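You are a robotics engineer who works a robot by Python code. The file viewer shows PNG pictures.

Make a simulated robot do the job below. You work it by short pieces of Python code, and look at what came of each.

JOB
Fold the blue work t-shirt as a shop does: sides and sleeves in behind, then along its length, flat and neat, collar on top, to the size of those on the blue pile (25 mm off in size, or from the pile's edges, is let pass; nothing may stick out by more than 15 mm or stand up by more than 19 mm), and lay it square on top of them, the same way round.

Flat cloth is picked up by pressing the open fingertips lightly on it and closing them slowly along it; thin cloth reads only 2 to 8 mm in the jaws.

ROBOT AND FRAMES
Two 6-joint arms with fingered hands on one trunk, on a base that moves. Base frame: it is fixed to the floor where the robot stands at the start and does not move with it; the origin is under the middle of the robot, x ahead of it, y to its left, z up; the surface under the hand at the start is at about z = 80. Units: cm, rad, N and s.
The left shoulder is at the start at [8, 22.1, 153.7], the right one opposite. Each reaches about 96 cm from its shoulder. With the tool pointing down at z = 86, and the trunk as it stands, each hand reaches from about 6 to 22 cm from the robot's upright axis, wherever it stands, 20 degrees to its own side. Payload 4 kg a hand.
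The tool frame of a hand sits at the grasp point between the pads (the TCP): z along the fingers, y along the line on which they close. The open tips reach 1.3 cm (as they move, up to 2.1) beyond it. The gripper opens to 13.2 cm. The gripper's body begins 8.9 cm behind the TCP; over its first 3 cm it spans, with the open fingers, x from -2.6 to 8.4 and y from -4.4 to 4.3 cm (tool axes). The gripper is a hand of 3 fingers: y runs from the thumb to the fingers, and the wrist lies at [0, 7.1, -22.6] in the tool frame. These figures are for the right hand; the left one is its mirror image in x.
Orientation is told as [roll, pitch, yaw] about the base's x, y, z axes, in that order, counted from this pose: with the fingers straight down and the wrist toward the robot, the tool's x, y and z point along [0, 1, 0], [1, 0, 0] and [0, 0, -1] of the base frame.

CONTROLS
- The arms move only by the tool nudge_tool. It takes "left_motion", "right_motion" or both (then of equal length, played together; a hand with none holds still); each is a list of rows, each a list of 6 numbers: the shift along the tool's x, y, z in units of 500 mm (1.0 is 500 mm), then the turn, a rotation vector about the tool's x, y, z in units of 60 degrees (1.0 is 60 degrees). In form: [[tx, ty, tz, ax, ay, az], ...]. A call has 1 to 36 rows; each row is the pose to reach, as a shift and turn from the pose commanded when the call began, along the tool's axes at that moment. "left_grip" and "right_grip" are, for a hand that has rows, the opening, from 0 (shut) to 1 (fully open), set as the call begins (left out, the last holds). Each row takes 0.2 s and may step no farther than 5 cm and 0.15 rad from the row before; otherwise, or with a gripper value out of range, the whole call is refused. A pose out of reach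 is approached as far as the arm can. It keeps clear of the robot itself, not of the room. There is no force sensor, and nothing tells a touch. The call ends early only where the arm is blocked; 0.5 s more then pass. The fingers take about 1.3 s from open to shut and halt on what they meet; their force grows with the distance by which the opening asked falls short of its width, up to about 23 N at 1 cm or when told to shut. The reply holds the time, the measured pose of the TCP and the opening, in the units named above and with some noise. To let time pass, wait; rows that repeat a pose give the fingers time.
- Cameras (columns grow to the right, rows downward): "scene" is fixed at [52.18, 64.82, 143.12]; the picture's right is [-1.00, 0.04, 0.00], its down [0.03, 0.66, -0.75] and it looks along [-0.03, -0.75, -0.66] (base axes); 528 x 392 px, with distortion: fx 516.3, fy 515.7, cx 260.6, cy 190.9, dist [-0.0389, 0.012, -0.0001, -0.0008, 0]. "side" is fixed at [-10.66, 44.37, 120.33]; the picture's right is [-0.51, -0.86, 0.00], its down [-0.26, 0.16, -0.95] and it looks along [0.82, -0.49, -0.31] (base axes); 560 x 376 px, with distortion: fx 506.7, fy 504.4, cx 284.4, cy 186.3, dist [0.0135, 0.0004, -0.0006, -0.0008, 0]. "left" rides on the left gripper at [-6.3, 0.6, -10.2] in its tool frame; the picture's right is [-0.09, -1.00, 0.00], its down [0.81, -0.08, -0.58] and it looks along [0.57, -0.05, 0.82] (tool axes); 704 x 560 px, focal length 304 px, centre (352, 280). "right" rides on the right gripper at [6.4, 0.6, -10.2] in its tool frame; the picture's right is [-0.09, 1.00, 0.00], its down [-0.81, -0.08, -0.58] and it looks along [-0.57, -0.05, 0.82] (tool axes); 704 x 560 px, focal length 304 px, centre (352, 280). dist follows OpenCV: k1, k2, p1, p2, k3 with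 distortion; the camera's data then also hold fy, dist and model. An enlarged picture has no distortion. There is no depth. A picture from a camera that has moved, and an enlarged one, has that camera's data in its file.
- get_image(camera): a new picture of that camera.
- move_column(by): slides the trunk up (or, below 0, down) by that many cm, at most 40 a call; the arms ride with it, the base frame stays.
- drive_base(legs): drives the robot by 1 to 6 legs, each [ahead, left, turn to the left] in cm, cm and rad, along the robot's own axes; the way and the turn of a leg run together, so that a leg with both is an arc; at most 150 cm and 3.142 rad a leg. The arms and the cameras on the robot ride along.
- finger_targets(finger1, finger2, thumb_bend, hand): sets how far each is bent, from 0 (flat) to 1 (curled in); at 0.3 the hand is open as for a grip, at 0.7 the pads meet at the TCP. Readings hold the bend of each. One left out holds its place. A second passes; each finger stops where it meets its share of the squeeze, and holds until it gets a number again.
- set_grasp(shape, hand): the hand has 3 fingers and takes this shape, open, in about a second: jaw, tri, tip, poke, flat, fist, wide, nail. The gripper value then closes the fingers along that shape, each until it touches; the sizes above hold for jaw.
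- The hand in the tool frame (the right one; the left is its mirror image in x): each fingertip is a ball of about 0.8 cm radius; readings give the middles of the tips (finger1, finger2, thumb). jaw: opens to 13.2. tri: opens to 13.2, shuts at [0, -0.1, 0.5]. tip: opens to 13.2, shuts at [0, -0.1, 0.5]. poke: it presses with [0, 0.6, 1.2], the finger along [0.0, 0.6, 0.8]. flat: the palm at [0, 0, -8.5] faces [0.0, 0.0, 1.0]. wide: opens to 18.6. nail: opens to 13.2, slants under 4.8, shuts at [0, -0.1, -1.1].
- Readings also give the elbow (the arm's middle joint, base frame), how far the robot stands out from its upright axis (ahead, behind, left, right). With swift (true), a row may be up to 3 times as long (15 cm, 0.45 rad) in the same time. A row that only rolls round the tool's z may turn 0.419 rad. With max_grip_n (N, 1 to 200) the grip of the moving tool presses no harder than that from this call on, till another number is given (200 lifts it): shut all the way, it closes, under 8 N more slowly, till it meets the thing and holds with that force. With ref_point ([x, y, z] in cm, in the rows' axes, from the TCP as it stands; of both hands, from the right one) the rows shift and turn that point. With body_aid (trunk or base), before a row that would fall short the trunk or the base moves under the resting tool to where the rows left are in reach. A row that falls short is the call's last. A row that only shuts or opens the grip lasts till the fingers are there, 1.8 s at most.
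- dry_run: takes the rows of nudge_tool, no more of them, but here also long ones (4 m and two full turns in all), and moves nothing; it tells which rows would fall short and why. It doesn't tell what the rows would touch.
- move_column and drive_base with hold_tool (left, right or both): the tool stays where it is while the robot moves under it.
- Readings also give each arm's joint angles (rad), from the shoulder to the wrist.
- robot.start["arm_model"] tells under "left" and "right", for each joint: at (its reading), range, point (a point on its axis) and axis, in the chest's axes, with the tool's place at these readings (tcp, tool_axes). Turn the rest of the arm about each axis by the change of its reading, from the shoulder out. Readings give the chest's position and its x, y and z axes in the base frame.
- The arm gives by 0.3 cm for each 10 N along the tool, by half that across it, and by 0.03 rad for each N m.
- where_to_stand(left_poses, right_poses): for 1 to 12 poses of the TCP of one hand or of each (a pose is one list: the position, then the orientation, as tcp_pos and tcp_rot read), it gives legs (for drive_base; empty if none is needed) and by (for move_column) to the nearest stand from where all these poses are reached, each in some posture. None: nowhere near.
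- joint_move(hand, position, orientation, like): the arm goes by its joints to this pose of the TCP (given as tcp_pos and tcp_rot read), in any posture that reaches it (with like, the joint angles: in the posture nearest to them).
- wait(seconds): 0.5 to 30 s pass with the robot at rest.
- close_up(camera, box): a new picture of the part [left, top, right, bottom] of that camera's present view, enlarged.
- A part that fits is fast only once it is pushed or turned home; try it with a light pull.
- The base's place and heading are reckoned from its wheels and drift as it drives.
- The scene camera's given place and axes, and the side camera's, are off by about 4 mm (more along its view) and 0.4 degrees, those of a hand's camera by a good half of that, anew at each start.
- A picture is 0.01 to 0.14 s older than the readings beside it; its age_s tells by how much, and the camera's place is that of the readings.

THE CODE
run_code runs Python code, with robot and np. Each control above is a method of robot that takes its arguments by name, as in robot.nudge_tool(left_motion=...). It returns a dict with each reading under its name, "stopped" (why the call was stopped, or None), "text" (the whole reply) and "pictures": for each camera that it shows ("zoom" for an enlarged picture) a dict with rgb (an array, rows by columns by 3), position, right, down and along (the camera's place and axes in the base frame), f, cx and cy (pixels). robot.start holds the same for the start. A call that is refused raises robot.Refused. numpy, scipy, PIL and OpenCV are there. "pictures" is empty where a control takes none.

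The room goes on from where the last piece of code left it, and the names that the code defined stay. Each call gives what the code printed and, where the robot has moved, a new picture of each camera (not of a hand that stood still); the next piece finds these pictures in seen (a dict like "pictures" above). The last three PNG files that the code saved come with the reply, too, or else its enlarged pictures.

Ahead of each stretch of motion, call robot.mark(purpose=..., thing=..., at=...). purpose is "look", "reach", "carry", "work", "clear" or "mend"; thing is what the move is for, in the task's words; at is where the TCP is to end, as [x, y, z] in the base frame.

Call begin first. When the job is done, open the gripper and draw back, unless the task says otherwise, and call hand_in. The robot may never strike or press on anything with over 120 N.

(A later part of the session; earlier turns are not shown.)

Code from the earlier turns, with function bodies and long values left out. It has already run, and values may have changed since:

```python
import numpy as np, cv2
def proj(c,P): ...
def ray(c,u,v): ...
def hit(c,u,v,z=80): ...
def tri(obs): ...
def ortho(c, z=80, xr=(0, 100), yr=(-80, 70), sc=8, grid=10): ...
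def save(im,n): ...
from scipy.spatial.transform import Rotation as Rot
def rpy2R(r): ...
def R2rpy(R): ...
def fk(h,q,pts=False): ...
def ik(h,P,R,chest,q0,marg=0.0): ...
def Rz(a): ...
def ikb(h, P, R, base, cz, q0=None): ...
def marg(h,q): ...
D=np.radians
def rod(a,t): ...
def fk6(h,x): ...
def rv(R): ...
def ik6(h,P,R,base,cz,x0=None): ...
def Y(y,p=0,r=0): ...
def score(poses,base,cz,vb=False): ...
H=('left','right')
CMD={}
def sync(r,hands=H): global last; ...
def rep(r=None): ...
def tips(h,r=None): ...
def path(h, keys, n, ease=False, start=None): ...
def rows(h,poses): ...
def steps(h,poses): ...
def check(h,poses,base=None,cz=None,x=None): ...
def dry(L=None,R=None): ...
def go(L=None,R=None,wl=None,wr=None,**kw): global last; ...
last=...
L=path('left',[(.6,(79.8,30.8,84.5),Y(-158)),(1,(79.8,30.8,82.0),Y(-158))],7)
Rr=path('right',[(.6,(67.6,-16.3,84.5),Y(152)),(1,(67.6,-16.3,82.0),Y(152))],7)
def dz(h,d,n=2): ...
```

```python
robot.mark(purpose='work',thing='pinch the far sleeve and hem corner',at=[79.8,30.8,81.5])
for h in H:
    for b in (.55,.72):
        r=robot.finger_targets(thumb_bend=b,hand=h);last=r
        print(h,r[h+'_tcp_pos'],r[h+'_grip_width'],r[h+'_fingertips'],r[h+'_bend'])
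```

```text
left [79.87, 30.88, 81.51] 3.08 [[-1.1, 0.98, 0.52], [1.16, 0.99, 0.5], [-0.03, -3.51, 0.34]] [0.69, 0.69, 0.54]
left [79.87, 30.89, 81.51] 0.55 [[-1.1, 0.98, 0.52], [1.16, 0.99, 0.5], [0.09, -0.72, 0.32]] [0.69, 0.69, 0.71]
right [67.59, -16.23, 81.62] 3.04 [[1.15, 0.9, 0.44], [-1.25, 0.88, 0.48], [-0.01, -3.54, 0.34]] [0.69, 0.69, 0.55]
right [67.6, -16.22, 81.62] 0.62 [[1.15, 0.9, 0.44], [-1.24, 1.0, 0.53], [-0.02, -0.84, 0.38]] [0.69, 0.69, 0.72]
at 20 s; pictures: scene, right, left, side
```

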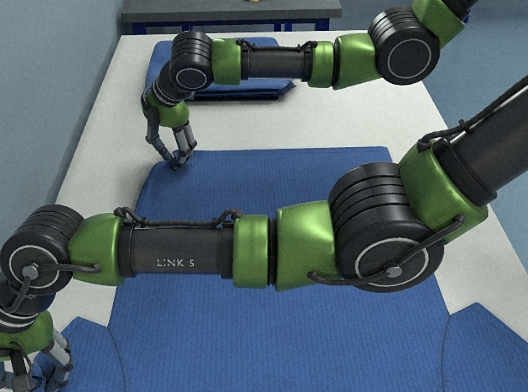

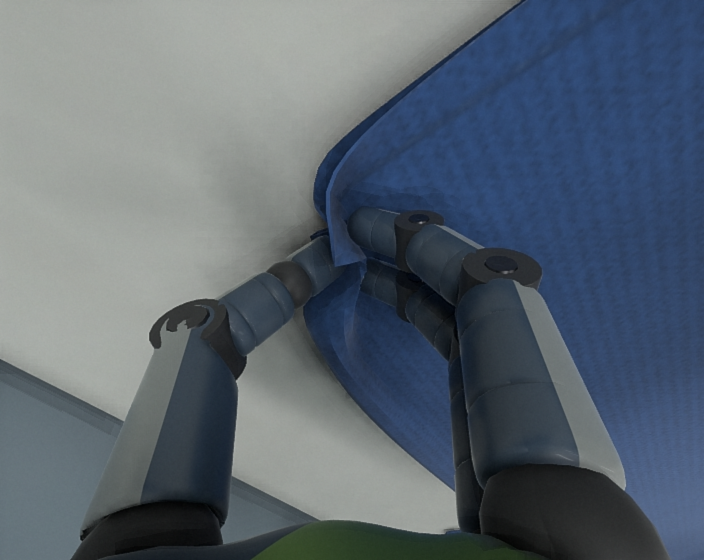

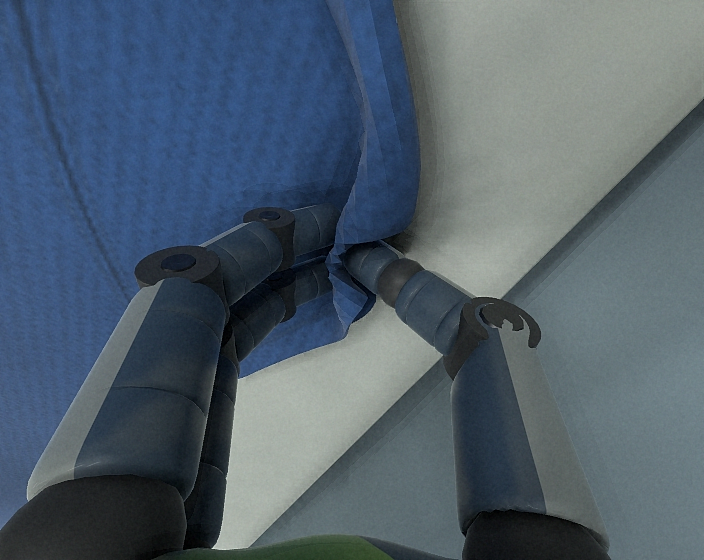

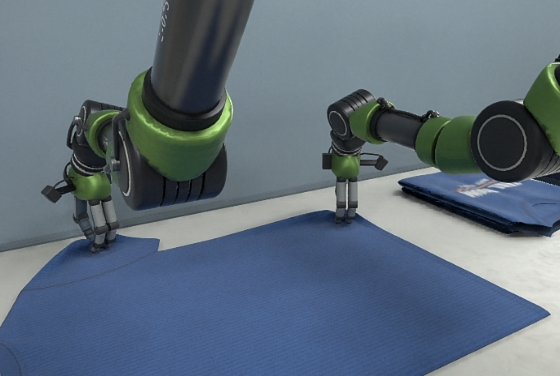

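```python
robot.mark(purpose='work',thing='fold the far side and sleeve in',at=[45.9,30.9,83])
r=go(dz('left',0.15,2),dz('right',0.15,2),wl=0,wr=0)
print(r['left_grip_width'],r['right_grip_width'])
L=path('left',[(.3,(77.5,30.8,87),Y(-158)),(.65,(71,30.8,93.3),Y(-157)),(1,(62.5,30.8,96.5),Y(-156))],9)
Rr=path('right',[(.3,(66.9,-16.3,83.4),Y(154)),(.65,(65,-16.3,85.2),Y(157)),(1,(62.5,-16.3,86.0),Y(160))],9)
check('left',L);check('right',Rr)
r=go(L,Rr);rep()
```

```text
0.0 0.0
left steps (np.float64(3.09), np.float64(0.007)) err 0.00 margin 0.21 elbow z 100 wrist x 73
right steps (np.float64(0.88), np.float64(0.017)) err 0.00 margin 0.21 elbow z 103 wrist x 61
t 23.6 stopped None base [1.26, 10.36, -0.257] chest [1.77, 10.13, 136.04]
left [62.56, 30.82, 96.51] [   0.1   -0.1 -156.3] cmd [62.5 30.8 96.5] w 0.0 tips [[-1.24, 0.62, 0.64], [1.14, 0.47, 0.65], [-0.04, -0.47, 0.34]] q [ 0.23  0.23  2.03 -0.28 -1.61 -2.8 ]
right [62.5, -16.34, 85.94] [  0.    0.  160.3] cmd [ 62.5 -16.3  86. ] w 0.0 tips [[1.17, 0.6, 0.61], [-1.18, 0.52, 0.6], [0.11, -0.65, 0.35]] q [-0.25  0.4   1.45 -0.23 -1.18 -2.8 ]
at 24 s; pictures: scene, right, left, side
```

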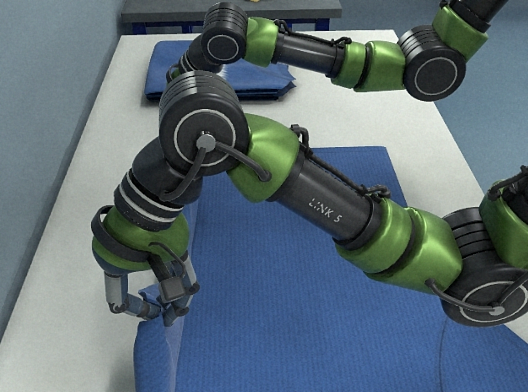

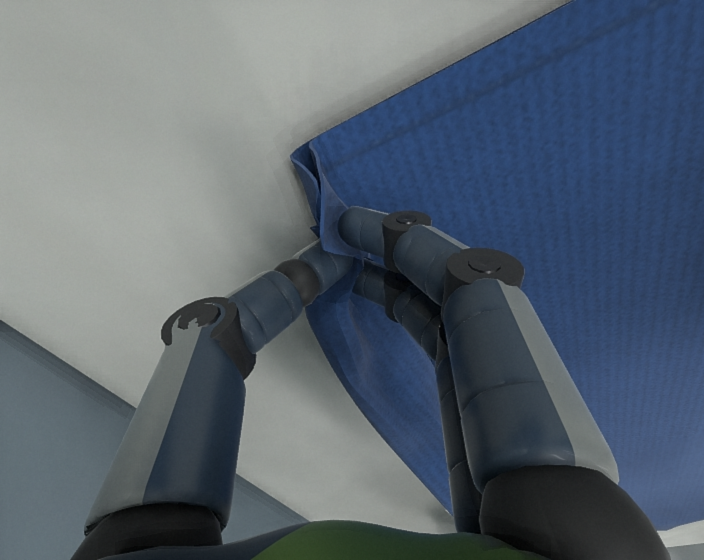

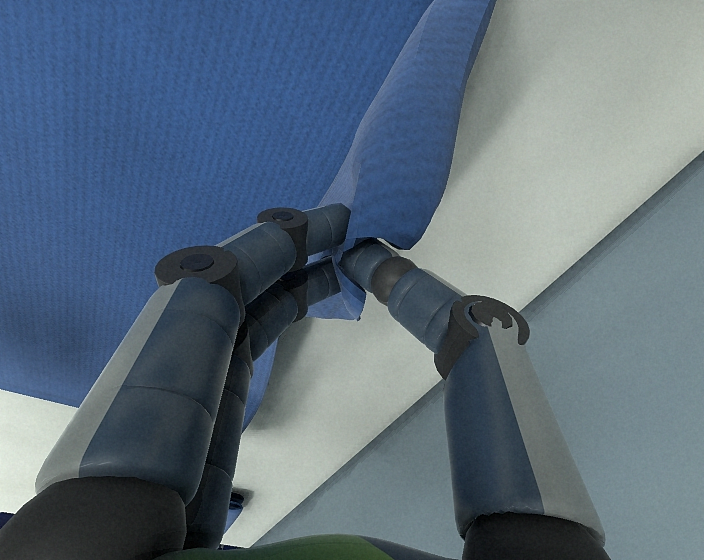

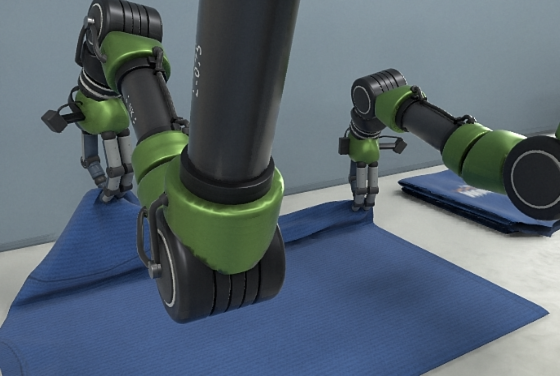

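```python
L=path('left',[(.35,(55,30.8,93.5),Y(-156)),(.7,(49,30.8,88),Y(-155)),(1,(46.3,30.8,83.6),Y(-155))],10)
Rr=path('right',[(.35,(60.5,-16.4,85.6),Y(162)),(.7,(58.9,-16.5,84.5),Y(163)),(1,(58.0,-16.6,83.4),Y(164))],10)
check('left',L);check('right',Rr);print(dry(L,Rr)['text'])
r=go(L,Rr);rep()
```

```text
left steps (np.float64(2.44), np.float64(0.007)) err 0.00 margin 0.21 elbow z 98 wrist x 54
right steps (np.float64(0.62), np.float64(0.012)) err 0.01 margin 0.13 elbow z 101 wrist x 55
every row is in reach
left fingertips at the last pose, as now bent (base frame): [[45.3, 31.7, 82.9], [46.4, 29.5, 82.9], [46.8, 31.1, 83.1]]
right fingertips at the last pose, as now bent (base frame): [[57.1, -17.6, 82.7], [57.9, -15.3, 82.7], [58.6, -16.8, 82.9]]
t 27.6 stopped None base [1.26, 10.36, -0.257] chest [1.66, 10.13, 136.03]
left [46.41, 30.8, 83.54] [  -0.3    0.1 -154.8] cmd [46.3 30.8 83.6] w 0.0 tips [[-1.24, 0.62, 0.64], [1.14, 0.47, 0.65], [-0.04, -0.47, 0.34]] q [ 0.19 -0.33  2.21 -0.34 -1.26 -2.63]
right [58.02, -16.64, 83.32] [  0.   -0.3 164.2] cmd [ 58.  -16.6  83.4] w 0.0 tips [[1.17, 0.6, 0.61], [-1.18, 0.52, 0.6], [0.11, -0.65, 0.35]] q [-0.23  0.27  1.56 -0.17 -1.16 -2.88]
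at 28 s; pictures: scene, right, left, side
```

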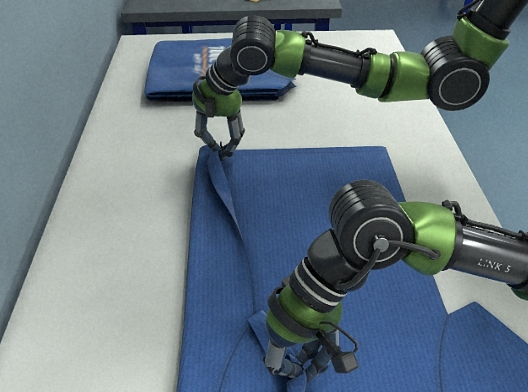

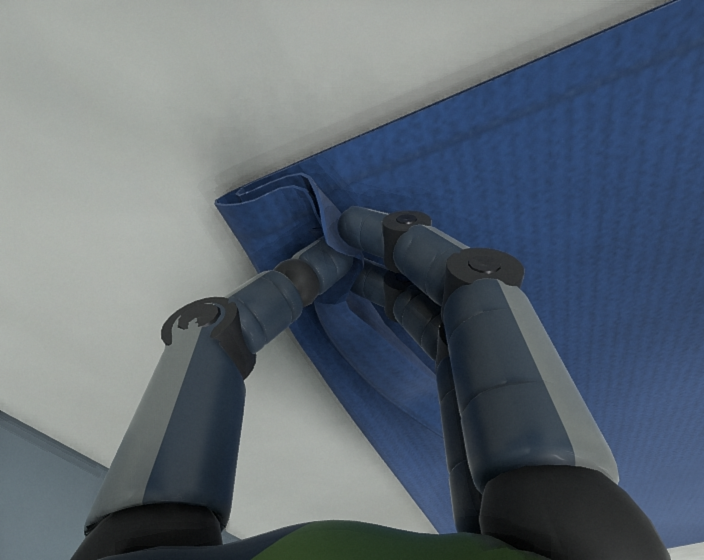

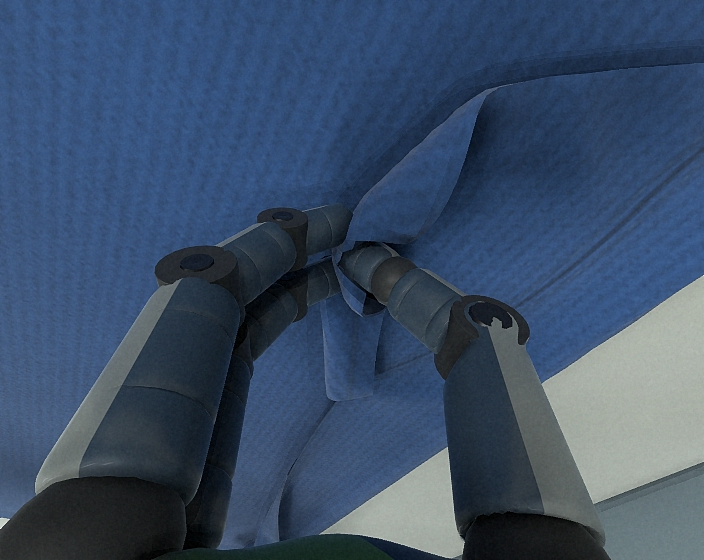

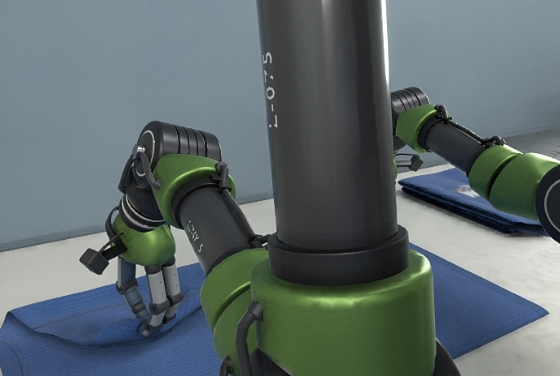

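```python
k=dict(xr=(10,80),yr=(-30,55),sc=9,grid=5)
save(np.vstack([np.hstack([ortho(seen['scene'],z=80.6,**k),ortho(seen['side'],z=80.9,**k)]),np.hstack([ortho(seen['left'],z=80.6,**k),ortho(seen['right'],z=80.6,**k)])]),'o1.png')
z=robot.close_up(camera='side',box=[0,240,230,376])
```

```text
at 28 s; pictures: o1.png
```

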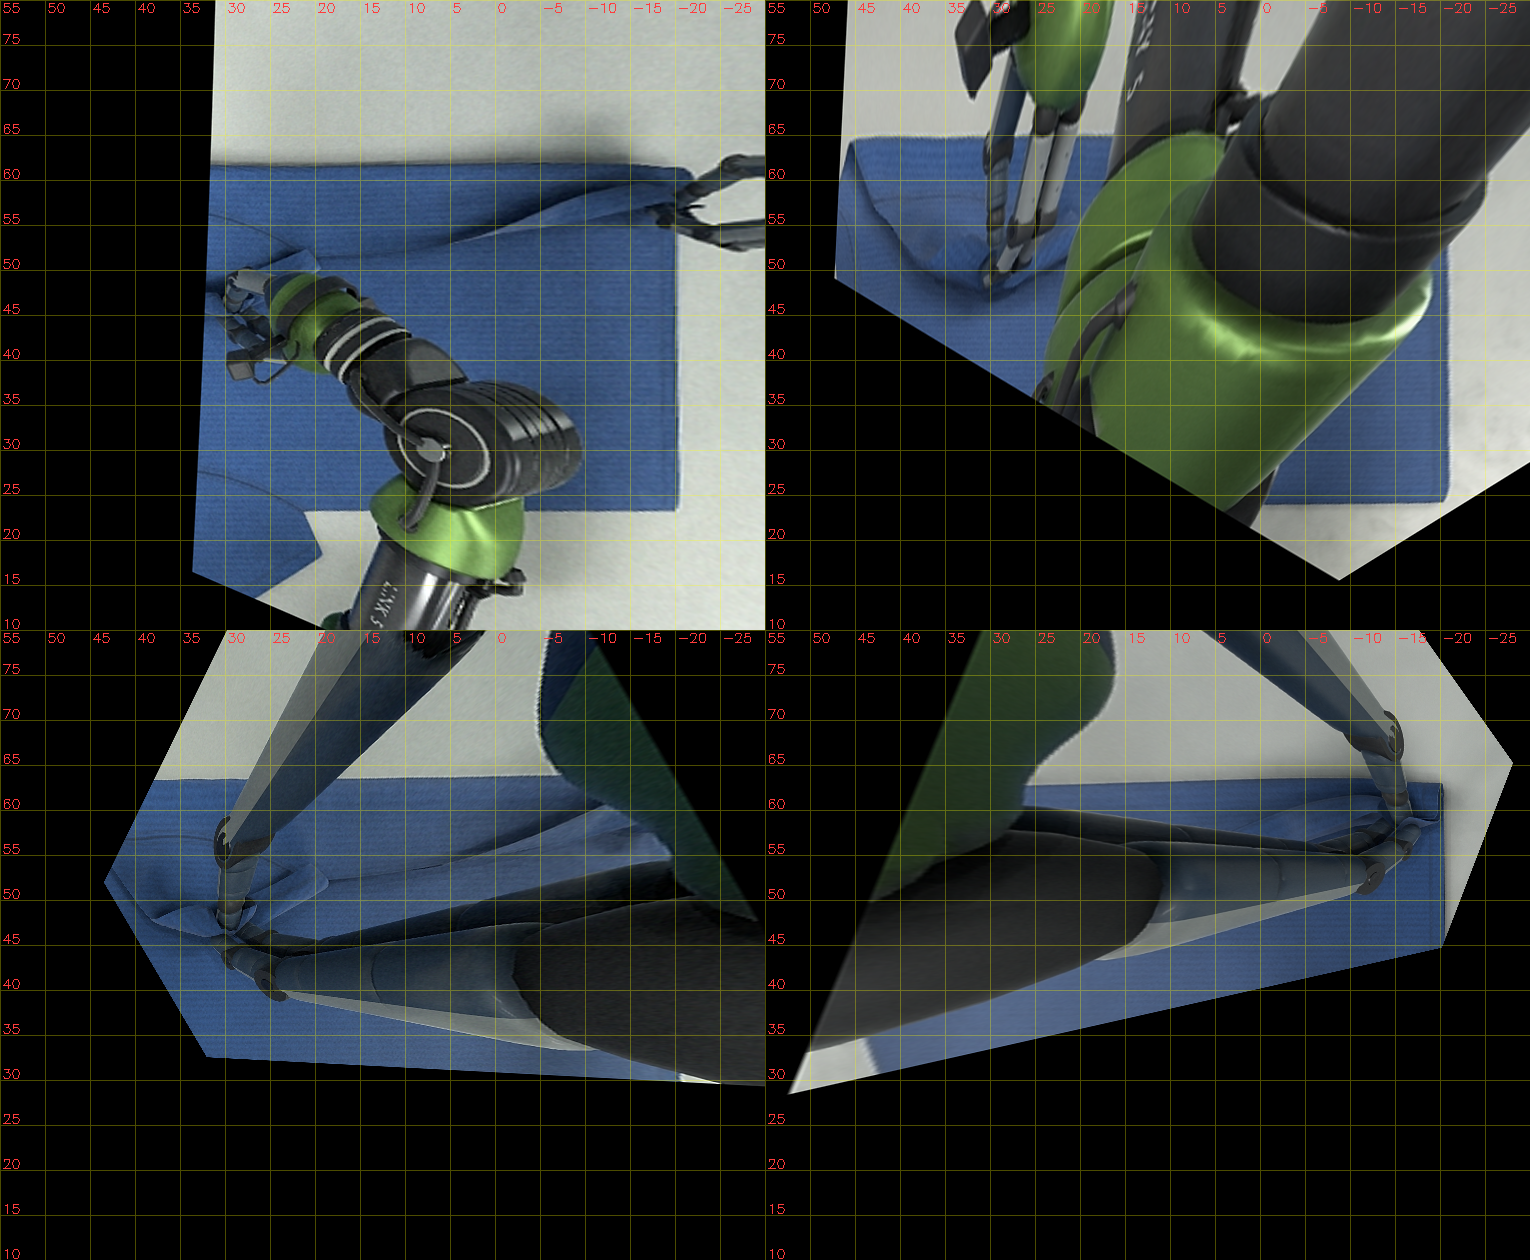

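```python
robot.mark(purpose='clear',thing='far side of the blue t-shirt',at=[36,31,90])
for h in H:
    last=robot.finger_targets(finger1=.41,finger2=.41,thumb_bend=.69,hand=h)
L=path('left',[(.5,(40.5,30.8,83.7),Y(-155)),(1,(36,31,91),Y(-155))],8)
Rr=path('right',[(.5,(53,-16.8,83.4),Y(163)),(1,(47,-16.8,91),Y(160))],8)
check('left',L);check('right',Rr);print(dry(L,Rr)['text'])
r=go(L,Rr);rep()
```

```text
left steps (np.float64(2.85), np.float64(0.0)) err 1.20 margin 0.00 elbow z 100 wrist x 38
right steps (np.float64(3.21), np.float64(0.017)) err 0.00 margin 0.12 elbow z 99 wrist x 50
left hand would fall short: row 8 (row 8: joint 3 at its end (1 is at the shoulder); short by 1.1 cm and 0.0 rad; the last pose is in reach with the trunk moved by 5.0 cm; with body_aid the robot looks for a place from which the rows are in reach)
left fingertips at the last pose, as now bent (base frame): [[30.5, 29.7, 90.4], [31.6, 27.6, 90.4], [37.1, 31.5, 90.5]]
right fingertips at the last pose, as now bent (base frame): [[42.0, -16.3, 90.2], [42.7, -14.0, 90.2], [48.1, -17.2, 90.5]]
t 32.7 stopped None base [1.26, 10.36, -0.257] chest [1.55, 10.14, 136.03]
left [36.48, 30.95, 90.0] [  -0.3    0.2 -154.8] cmd [36. 31. 91.] w 5.26 tips [[-1.23, 5.53, 0.43], [1.21, 5.55, 0.48], [-0.02, -1.12, 0.37]] q [ 0.15 -0.59  2.56 -0.35 -1.36 -2.63]
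right [47.03, -16.85, 90.95] [ -0.1   0.1 160.3] cmd [ 47.  -16.8  91. ] w 5.28 tips [[1.19, 5.56, 0.46], [-1.18, 5.59, 0.56], [0.06, -1.05, 0.48]] q [-0.23  0.05  2.08 -0.2  -1.45 -2.88]
at 33 s; pictures: scene, right, left, side
```

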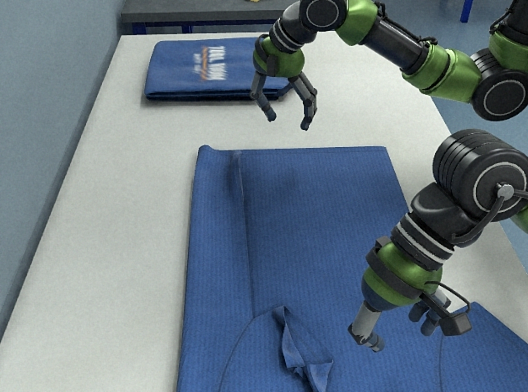

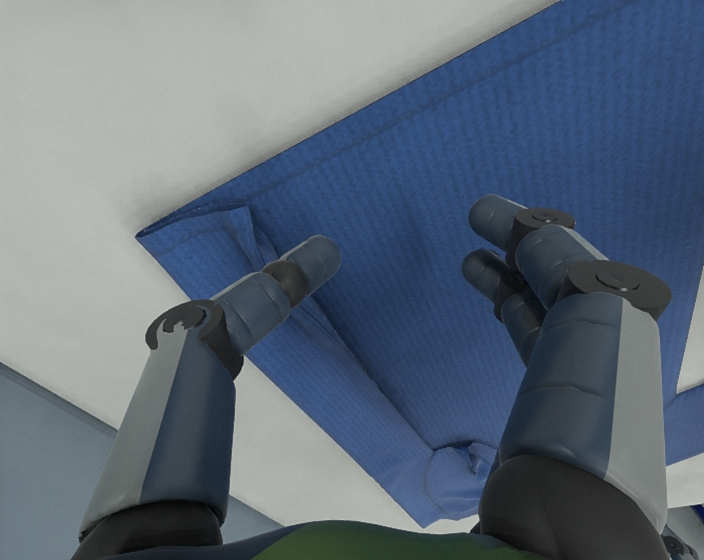

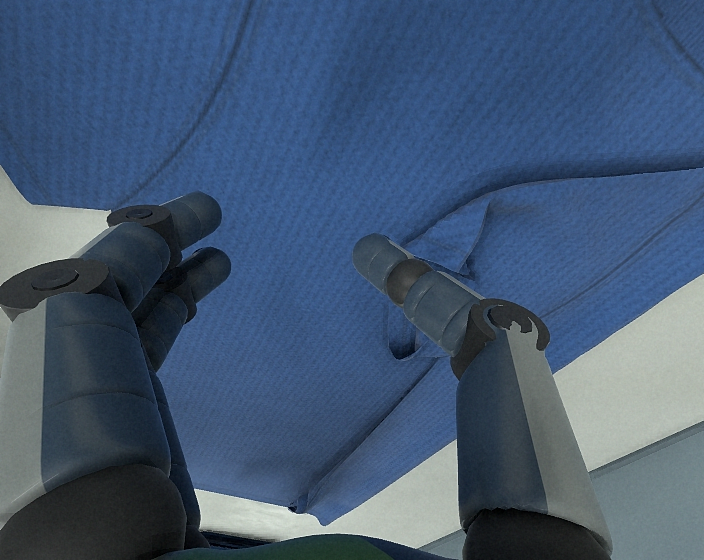

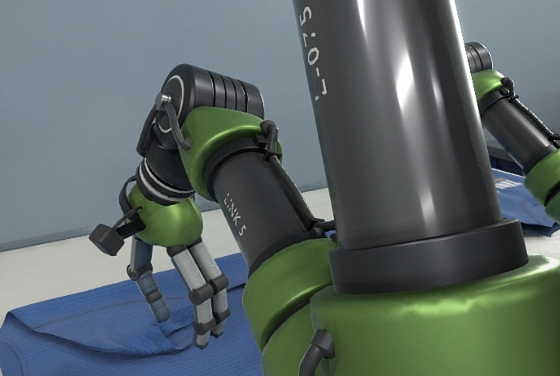

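```python
sync(last)
a=robot.close_up(camera='scene',box=[230,285,370,392])
b=robot.close_up(camera='right',box=[120,170,340,340])
c=robot.close_up(camera='left',box=[350,160,590,380])
```

```text
at 33 s; pictures: 040_zoom.png, 041_zoom.png, 042_zoom.png
```

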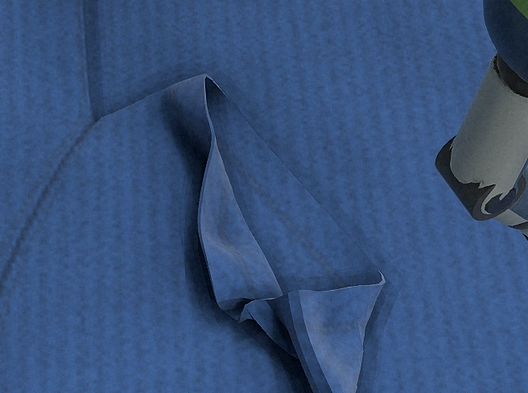

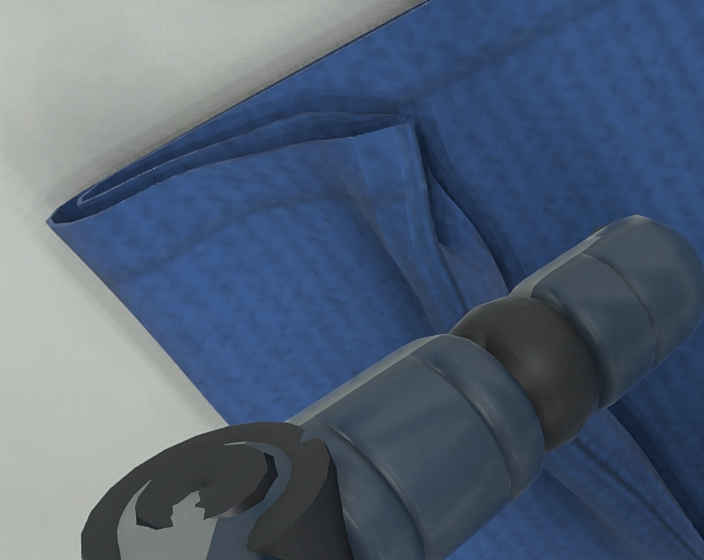

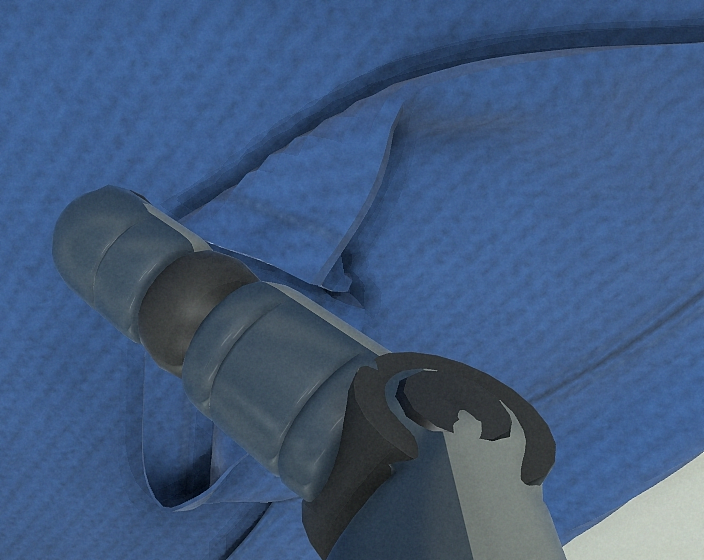

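```python
A,B,C=[x['pictures']['zoom'] for x in (a,b,c)]
d=robot.close_up(camera='side',box=[60,270,220,376])['pictures']['zoom']
e=robot.close_up(camera='scene',box=[185,130,275,200])['pictures']['zoom']
f=robot.close_up(camera='right',box=[410,430,510,520])['pictures']['zoom']
print('tip',tri([(A,243,320),(C,352,292)]))
print('tip2',tri([(A,287,293),(C,325,290)]))
print('cuff low corner',tri([(A,207,74),(C,165,510)]))
print('fold',hit(A,384,281,81.2),hit(A,97,119,81))
```

```text
tip (array([46.53, 30.44, 82.32]), [0.133444726966365, 0.1334447269663645])
tip2 (array([45.  , 30.42, 83.64]), [0.03417949595826554, 0.0341794959582632])
cuff low corner (array([47.06, 20.51, 82.76]), [0.11529063168371025, 0.11529063168370927])
fold [41.12 28.63 81.2 ] [51.38 21.06 81.  ]
at 33 s; pictures: 043_zoom.png, 044_zoom.png, 045_zoom.png
```

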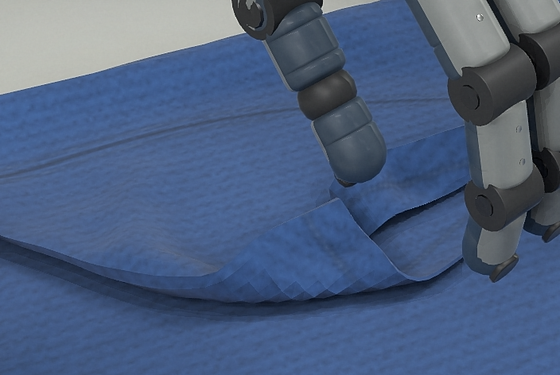

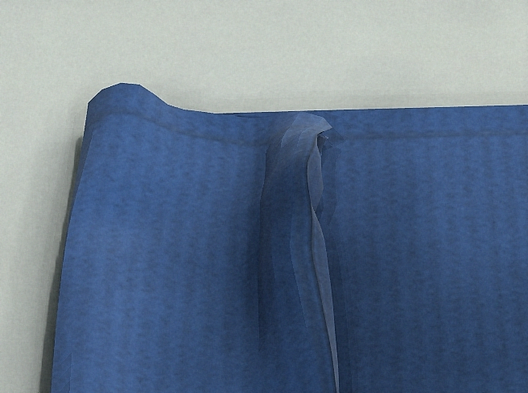

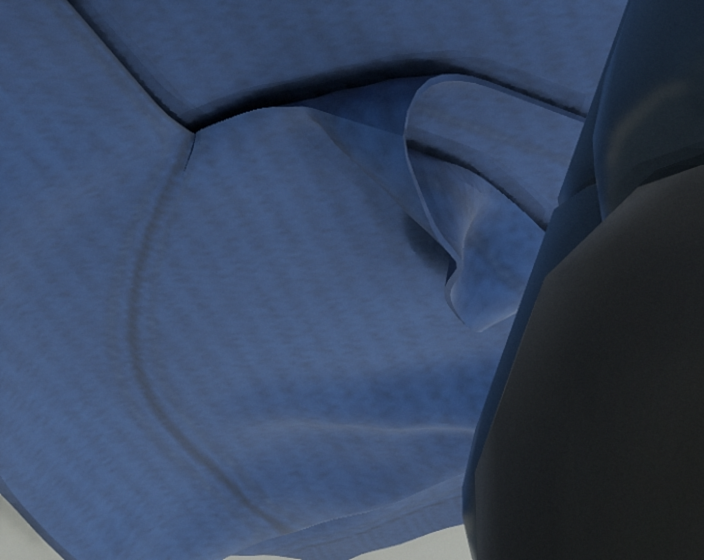

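```python
def Rx(a): return Rot.from_euler('x',D(a)).as_matrix()
near=[('left',(15.5,34,81.5),Y(-163)),('left',(52,34,83),Y(-163)),('left',(34,34,97),Y(-163)),('left',(60,34,83),Y(-160)),('right',(28.5,-16.5,81.5),Y(-150)),('right',(39,-16.5,83),Y(-165)),
      ('left',(50,30,82.5),Y(-160)@Rx(-12)),('right',(58,-17.5,82.5),Y(160)@Rx(-12))]
res=[]
for bx in (-14,-18,-22):
 for by in (6,10,13):
  for hd in (5,0,-8,-15):
    for cz in (136,141):
        res.append((*score(near,(bx,by,D(hd)),cz),bx,by,hd,cz))
res.sort(reverse=True)
for r in res[:12]:print(np.array(r))
score(near,(-20,10,0),136,True)
```

```text
[  0.16 103.46 -14.    13.     0.   141.  ]
[  0.12  98.52 -14.    13.     0.   136.  ]
[  0.12 103.42 -14.    10.     5.   141.  ]
[  0.12 103.47 -14.    13.     5.   141.  ]
[  0.11 103.45 -14.    10.     0.   141.  ]
[  0.1   98.53 -14.    13.     5.   136.  ]
[  0.09  98.47 -14.    10.     5.   136.  ]
[  0.08  98.35 -14.    13.    -8.   136.  ]
[  0.07  98.63 -14.    10.     0.   136.  ]
[  0.04  98.38 -14.    10.    -8.   136.  ]
[  0.03  98.42 -18.    10.     5.   136.  ]
[  0.01  98.48 -18.     6.     5.   136.  ]
left [15.5 34.  81.5] [   0.      0.   -163.01] e0.0 m0.19 [ 0.   -0.47  2.24 -0.21 -1.11 -2.82] elb [-26.  32. 101.] wr [  9.  32. 104.]
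left [52 34 83] [   0.      0.   -163.01] e0.0 m0.21 [ 0.    0.54  1.12 -0.22 -1.   -2.79] elb [ 11.  32. 106.] wr [ 45.  32. 106.]
left [34 34 97] [   0.      0.   -163.01] e0.0 m0.08 [ 0.    0.19  2.1  -0.19 -1.61 -2.92] elb [ -1.  32. 100.] wr [ 27.  32. 120.]
left [60 34 83] [   0.      0.   -160.01] e0.0 m0.01 [-0.01  0.98  0.31 -0.37 -0.66 -2.57] elb [ 21.  32. 118.] wr [ 53.  32. 106.]
right [ 28.5 -16.5  81.5] [   0.      0.   -150.01] e0.0 m0.60 [ 0.22 -0.07  1.92  0.47 -1.33  2.4 ] elb [-11. -12.  98.] wr [ 22. -20. 104.]
right [ 39.  -16.5  83. ] [   0.      0.   -165.01] e0.0 m0.27 [ 0.14  0.18  1.67  0.27 -1.2   2.73] elb [ -1. -14. 100.] wr [ 32. -18. 106.]
left [50.  30.  82.5] [   0.    -12.   -160.01] e0.0 m0.29 [-0.04  0.64  0.97 -0.2  -1.17 -2.71] elb [ 14.  31. 108.] wr [ 48.  29. 106.]
right [ 58.  -17.5  82.5] [  0.   -12.   160.01] e18.4 m-18.37 [ 0.07  1.22  0.25 -0.23 -0.63 -2.71] elb [ 24. -15. 126.] wr [ 58. -17. 118.]
at 33 s; pictures: none, as the robot has not moved
```

```python
robot.mark(purpose='mend',thing='smooth the far sleeve tip and hem corner',at=[37,32,83])
last=robot.finger_targets(finger1=.3,finger2=.3,hand='left')
def at_tip(p,R,t): return np.array(p,float)-R@np.array(t,float)
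RL=Y(-160)@Rx(-12);RR_=Y(162)@Rx(-14);tl=(0,-1.1,.4);tr=(0,-1.05,.48)
L=path('left',[(.65,at_tip((50,29.6,87),RL,tl),RL),(1,at_tip((51,29.5,82.3),RL,tl),RL)],9)
Rr=path('right',[(.65,at_tip((58.5,-17.5,86.5),RR_,tr),RR_),(1,at_tip((59.3,-17.5,82.4),RR_,tr),RR_)],9)
check('left',L);check('right',Rr);d=dry(L,Rr);print(d['text'])
if 'every row' in d['text']:
    r=go(L,Rr);rep();print(tips('left'),tips('right'))
```

```text
left steps (np.float64(3.23), np.float64(0.063)) err 0.01 margin 0.08 elbow z 98 wrist x 48
right steps (np.float64(2.73), np.float64(0.067)) err 0.00 margin 0.09 elbow z 100 wrist x 57
every row is in reach
left fingertips at the last pose, as now bent (base frame): [[42.9, 27.8, 83.7], [43.8, 25.6, 83.7], [51.0, 29.5, 82.2]]
right fingertips at the last pose, as now bent (base frame): [[52.8, -16.7, 84.0], [53.5, -14.4, 84.0], [59.4, -17.5, 82.4]]
t 36.7 stopped None base [1.26, 10.36, -0.257] chest [1.72, 10.12, 136.04]
left [50.06, 29.2, 82.85] [   0.   -12.1 -160.2] cmd [50.07 29.16 82.92] w 7.04 tips [[-1.21, 7.33, 0.54], [1.25, 7.47, 0.55], [-0.02, -1.12, 0.37]] q [ 0.23 -0.11  2.03 -0.17 -1.46 -2.79]
right [58.39, -17.2, 83.07] [  0.  -14.  162.1] cmd [ 58.44 -17.22  83.12] w 5.28 tips [[1.19, 5.56, 0.46], [-1.18, 5.59, 0.56], [0.06, -1.05, 0.48]] q [-0.19  0.43  1.34 -0.11 -1.33 -2.89]
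[[42.8  27.87 83.86]
 [43.5  25.51 83.88]
 [51.01 29.56 82.25]] [[ 52.78 -16.64  83.97]
 [ 53.46 -14.37  83.88]
 [ 59.23 -17.53  82.35]]
at 37 s; pictures: scene, right, left, side
```

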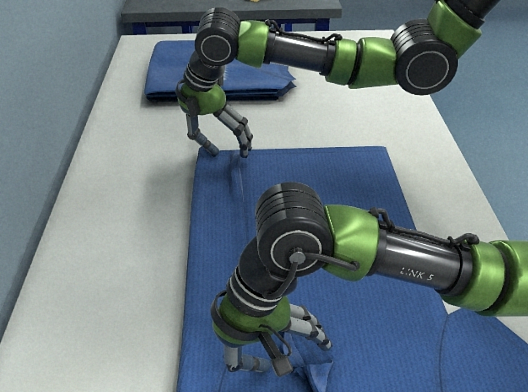

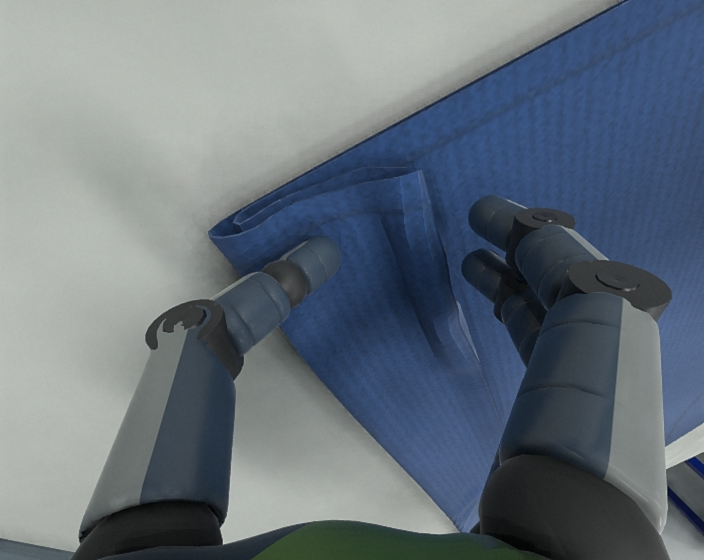

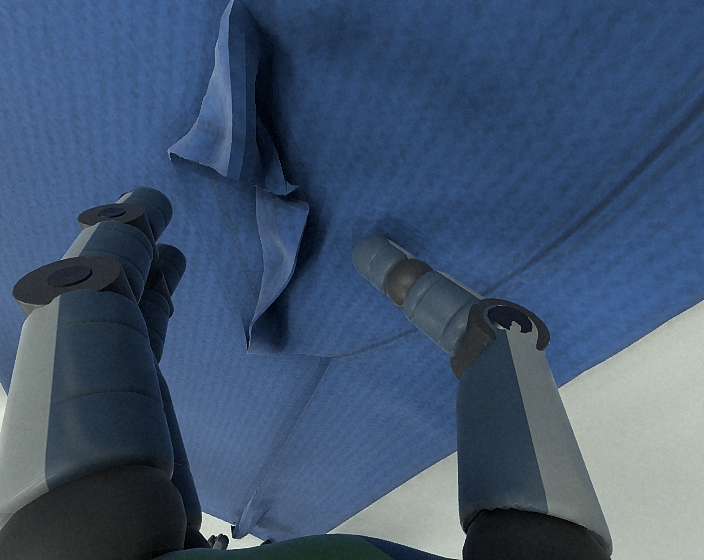

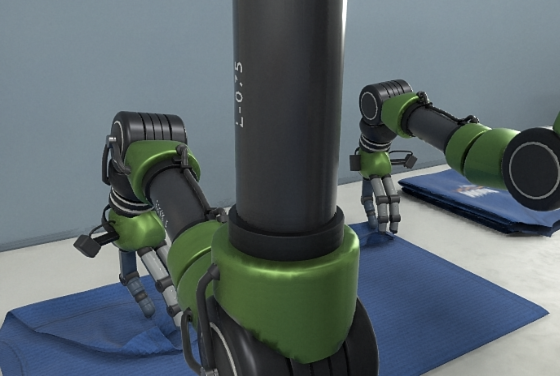

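```python
L=path('left',[(.25,at_tip((47.5,30.3,81.95),RL,tl),RL),(.62,at_tip((42,31.7,81.8),RL,tl),RL),(1,at_tip((36.5,33.2,81.6),RL,tl),RL)],12)
Rr=path('right',[(.3,at_tip((56.3,-17.5,82.0),RR_,tr),RR_),(1,at_tip((49.5,-17.5,81.7),RR_,tr),RR_)],12)
check('left',L);check('right',Rr);d=dry(L,Rr);print(d['text'])
if 'every row' in d['text']:
    r=go(L,Rr);rep();print(tips('left'),tips('right'))
```

```text
left steps (np.float64(1.29), np.float64(0.0)) err 0.00 margin 0.07 elbow z 98 wrist x 47
right steps (np.float64(0.85), np.float64(0.0)) err 0.01 margin 0.09 elbow z 100 wrist x 56
left hand would fall short: row 9, 10, 11, 12 (row 9: the arm would meet the robot's body; short by 0.6 cm and 0.0 rad; the last pose is in reach with the trunk moved by 20.0 cm; with body_aid the robot looks for a place from which the rows are in reach)
left fingertips at the last pose, as now bent (base frame): [[28.2, 31.5, 83.2], [29.1, 29.3, 83.2], [36.5, 33.2, 81.5]]
right fingertips at the last pose, as now bent (base frame): [[43.0, -16.6, 83.3], [43.7, -14.4, 83.3], [49.6, -17.5, 81.7]]
at 37 s; pictures: scene, side
```

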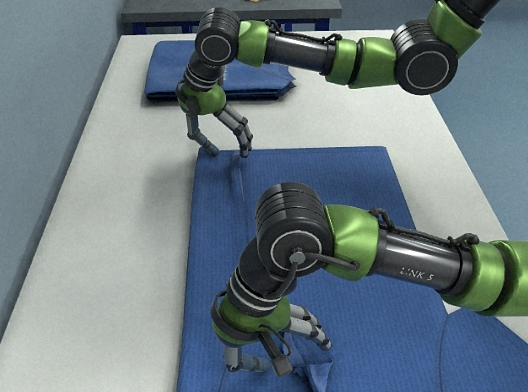

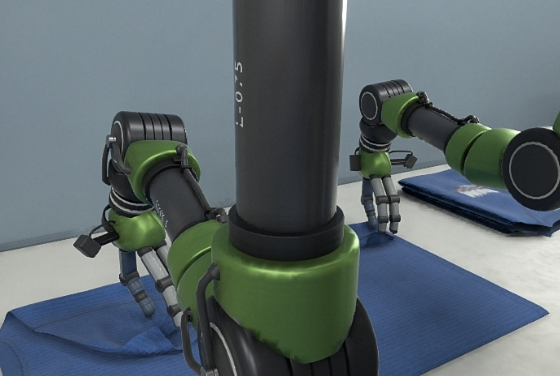

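```python
for tilt,yw,ye in [(-18,-160,32.8),(-22,-160,32.5),(-22,-155,32),(-25,-150,31.5)]:
    R2=Y(yw)@Rx(tilt);R1=Y((yw-160)/2)@Rx((tilt-12)/2)
    L=path('left',[(.25,at_tip((47.5,30.3,81.95),RL,tl),RL),(.62,at_tip((42,31.4,81.8),R1,tl),R1),(1,at_tip((36.8,ye,81.65),R2,tl),R2)],12)
    d=dry(L,Rr);print(tilt,yw,ye,d['text'][:150])
    if 'every row' in d['text']:
        r=go(L,Rr);rep();print(tips('left'),tips('right'));break
```

```text
-18 -160 32.8 left hand would fall short: row 11, 12 (row 11: the arm would meet the robot's body; short by 0.4 cm and 0.0 rad; the last pose is in reach with the t
-22 -160 32.5 every row is in reach
left fingertips at the last pose, as now bent (base frame): [[28.9, 31.0, 84.7], [29.7, 28.7, 84.7], [36.8, 32.5, 81.6]]
right f
t 39.8 stopped None base [1.26, 10.36, -0.257] chest [1.63, 10.13, 136.03]
left [35.99, 32.23, 82.37] [   0.   -21.9 -160.1] cmd [35.98 32.2  82.43] w 7.06 tips [[-1.21, 7.33, 0.54], [1.25, 7.47, 0.55], [-0.02, -1.12, 0.37]] q [ 0.41 -0.39  2.25 -0.06 -1.55 -2.95]
right [48.65, -17.19, 82.44] [  0.  -13.9 162.1] cmd [ 48.64 -17.22  82.42] w 5.28 tips [[1.19, 5.56, 0.46], [-1.18, 5.59, 0.56], [0.06, -1.05, 0.48]] q [-0.18  0.17  1.7  -0.1  -1.42 -2.92]
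[[28.99 30.98 84.6 ]
 [29.71 28.62 84.64]
 [36.83 32.56 81.61]] [[ 43.04 -16.63  83.33]
 [ 43.72 -14.36  83.24]
 [ 49.49 -17.52  81.72]]
at 40 s; pictures: scene, right, left, side
```

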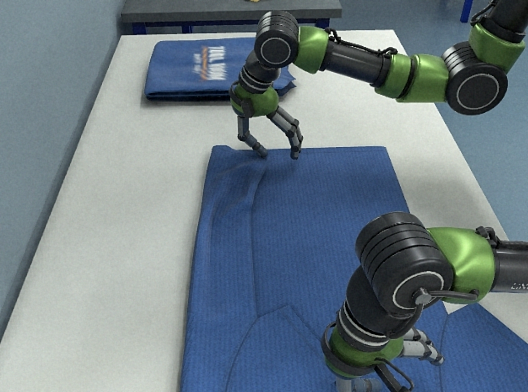

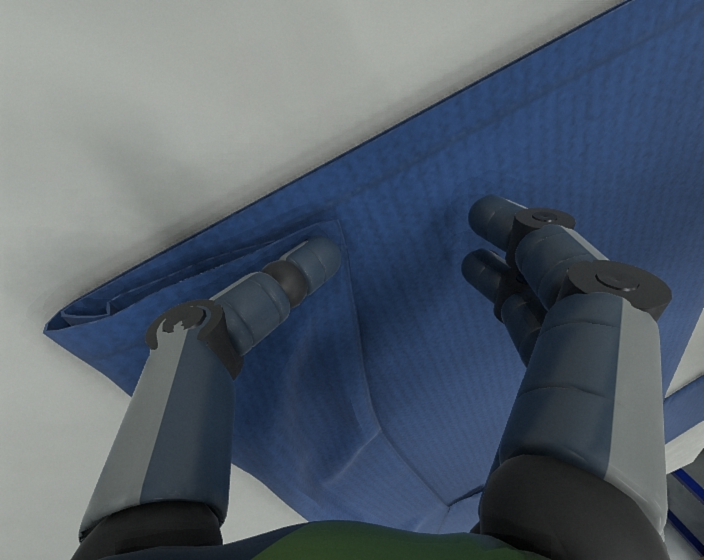

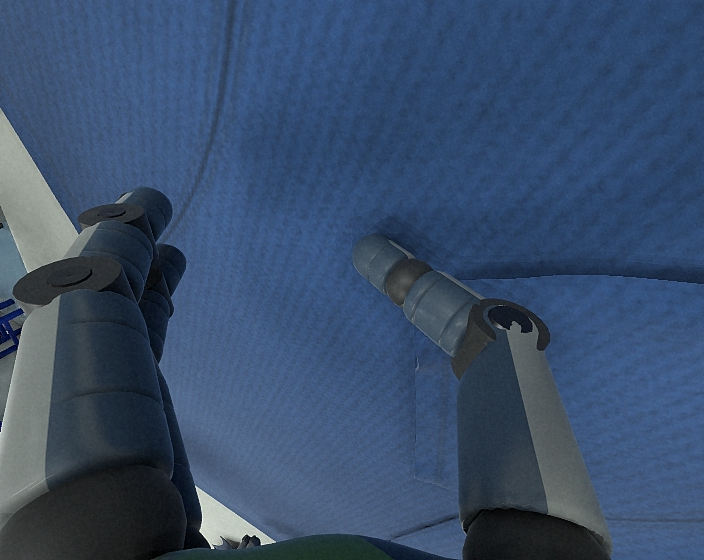

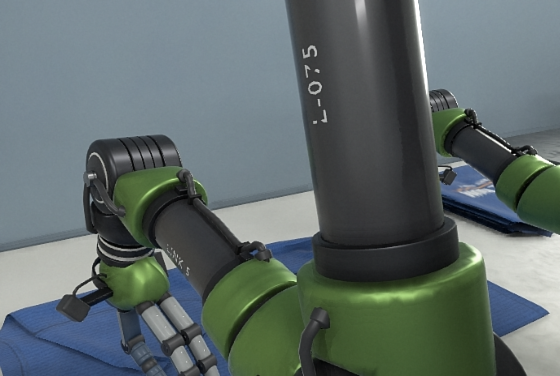

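```python
k=dict(xr=(15,70),yr=(-30,50),sc=10,grid=5)
save(np.vstack([np.hstack([ortho(seen['scene'],z=80.7,**k),ortho(seen['right'],z=80.7,**k)])]),'o1.png')
a=robot.close_up(camera='scene',box=[180,130,300,230]);save(a['pictures']['zoom']['rgb'],'a.png')
b=robot.close_up(camera='right',box=[30,190,390,470]);save(b['pictures']['zoom']['rgb'],'b.png')
```

```text
at 40 s; pictures: o1.png, a.png, b.png
```

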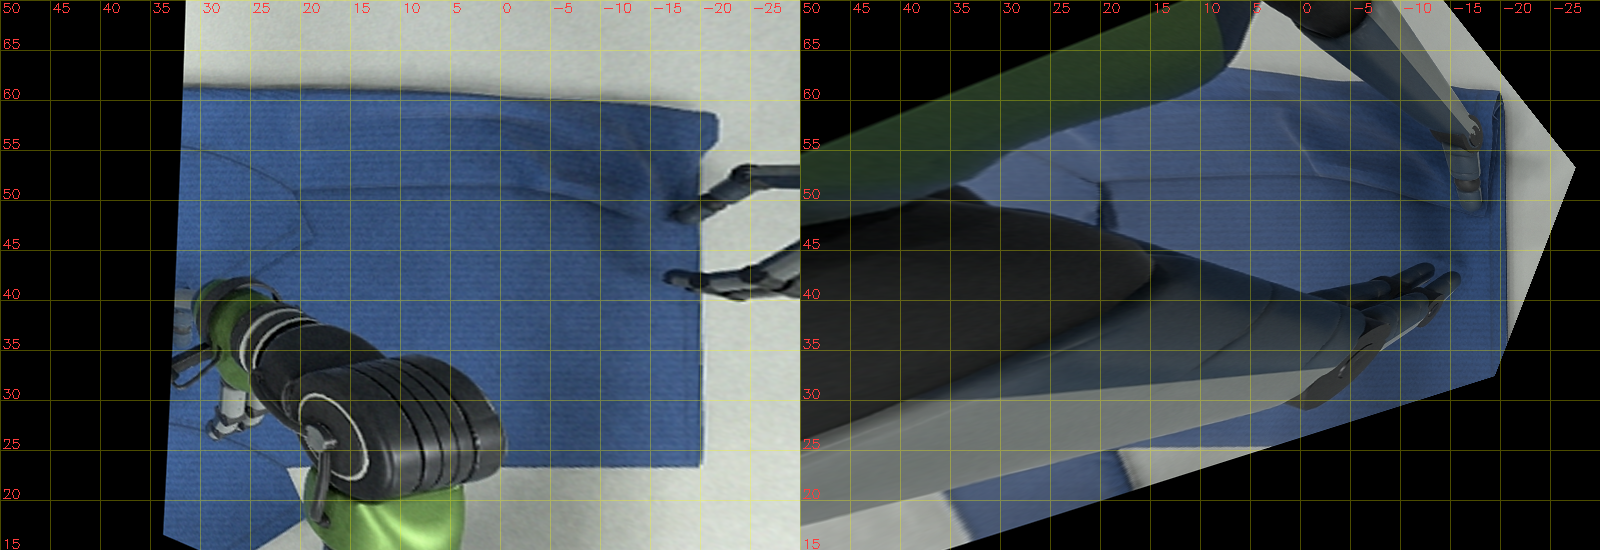

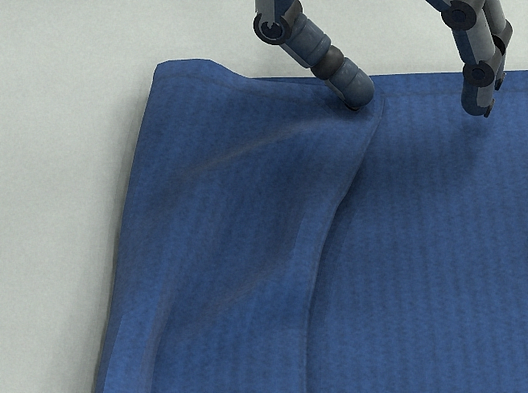

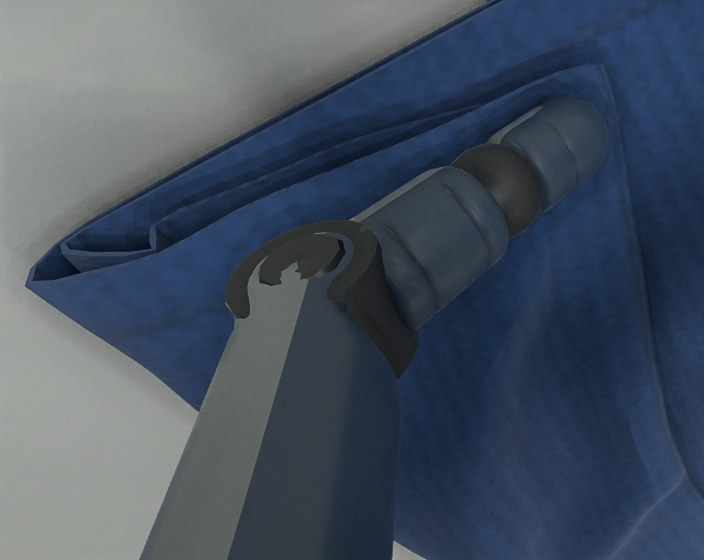

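```python
robot.mark(purpose='mend',thing='hem end of the far fold',at=[52.8,-17.9,82.4])
r=go(None,dz('right',(4.2,-.7,0.0),7));rep()
k=dict(xr=(15,70),yr=(-30,50),sc=10,grid=5)
sc_=robot.get_image(camera='scene')['pictures']['scene'];ri=robot.get_image(camera='right')['pictures']['right']
save(np.vstack([np.hstack([ortho(sc_,z=80.7,**k),ortho(ri,z=80.7,**k)])]),'o1.png')
```

```text
t 41.6 stopped None base [1.26, 10.36, -0.257] chest [1.65, 10.13, 136.03]
left [35.99, 32.23, 82.36] [   0.   -21.9 -160.1] cmd [35.98 32.2  82.43] w 7.06 tips [[-1.21, 7.33, 0.54], [1.25, 7.47, 0.55], [-0.02, -1.12, 0.37]] q [ 0.41 -0.39  2.25 -0.06 -1.55 -2.95]
right [52.83, -17.92, 82.44] [  0.  -14.  162.1] cmd [ 52.84 -17.92  82.42] w 5.28 tips [[1.19, 5.56, 0.46], [-1.18, 5.59, 0.56], [0.06, -1.05, 0.48]] q [-0.17  0.28  1.55 -0.1  -1.39 -2.92]
at 42 s; pictures: scene, right, side, o1.png
```

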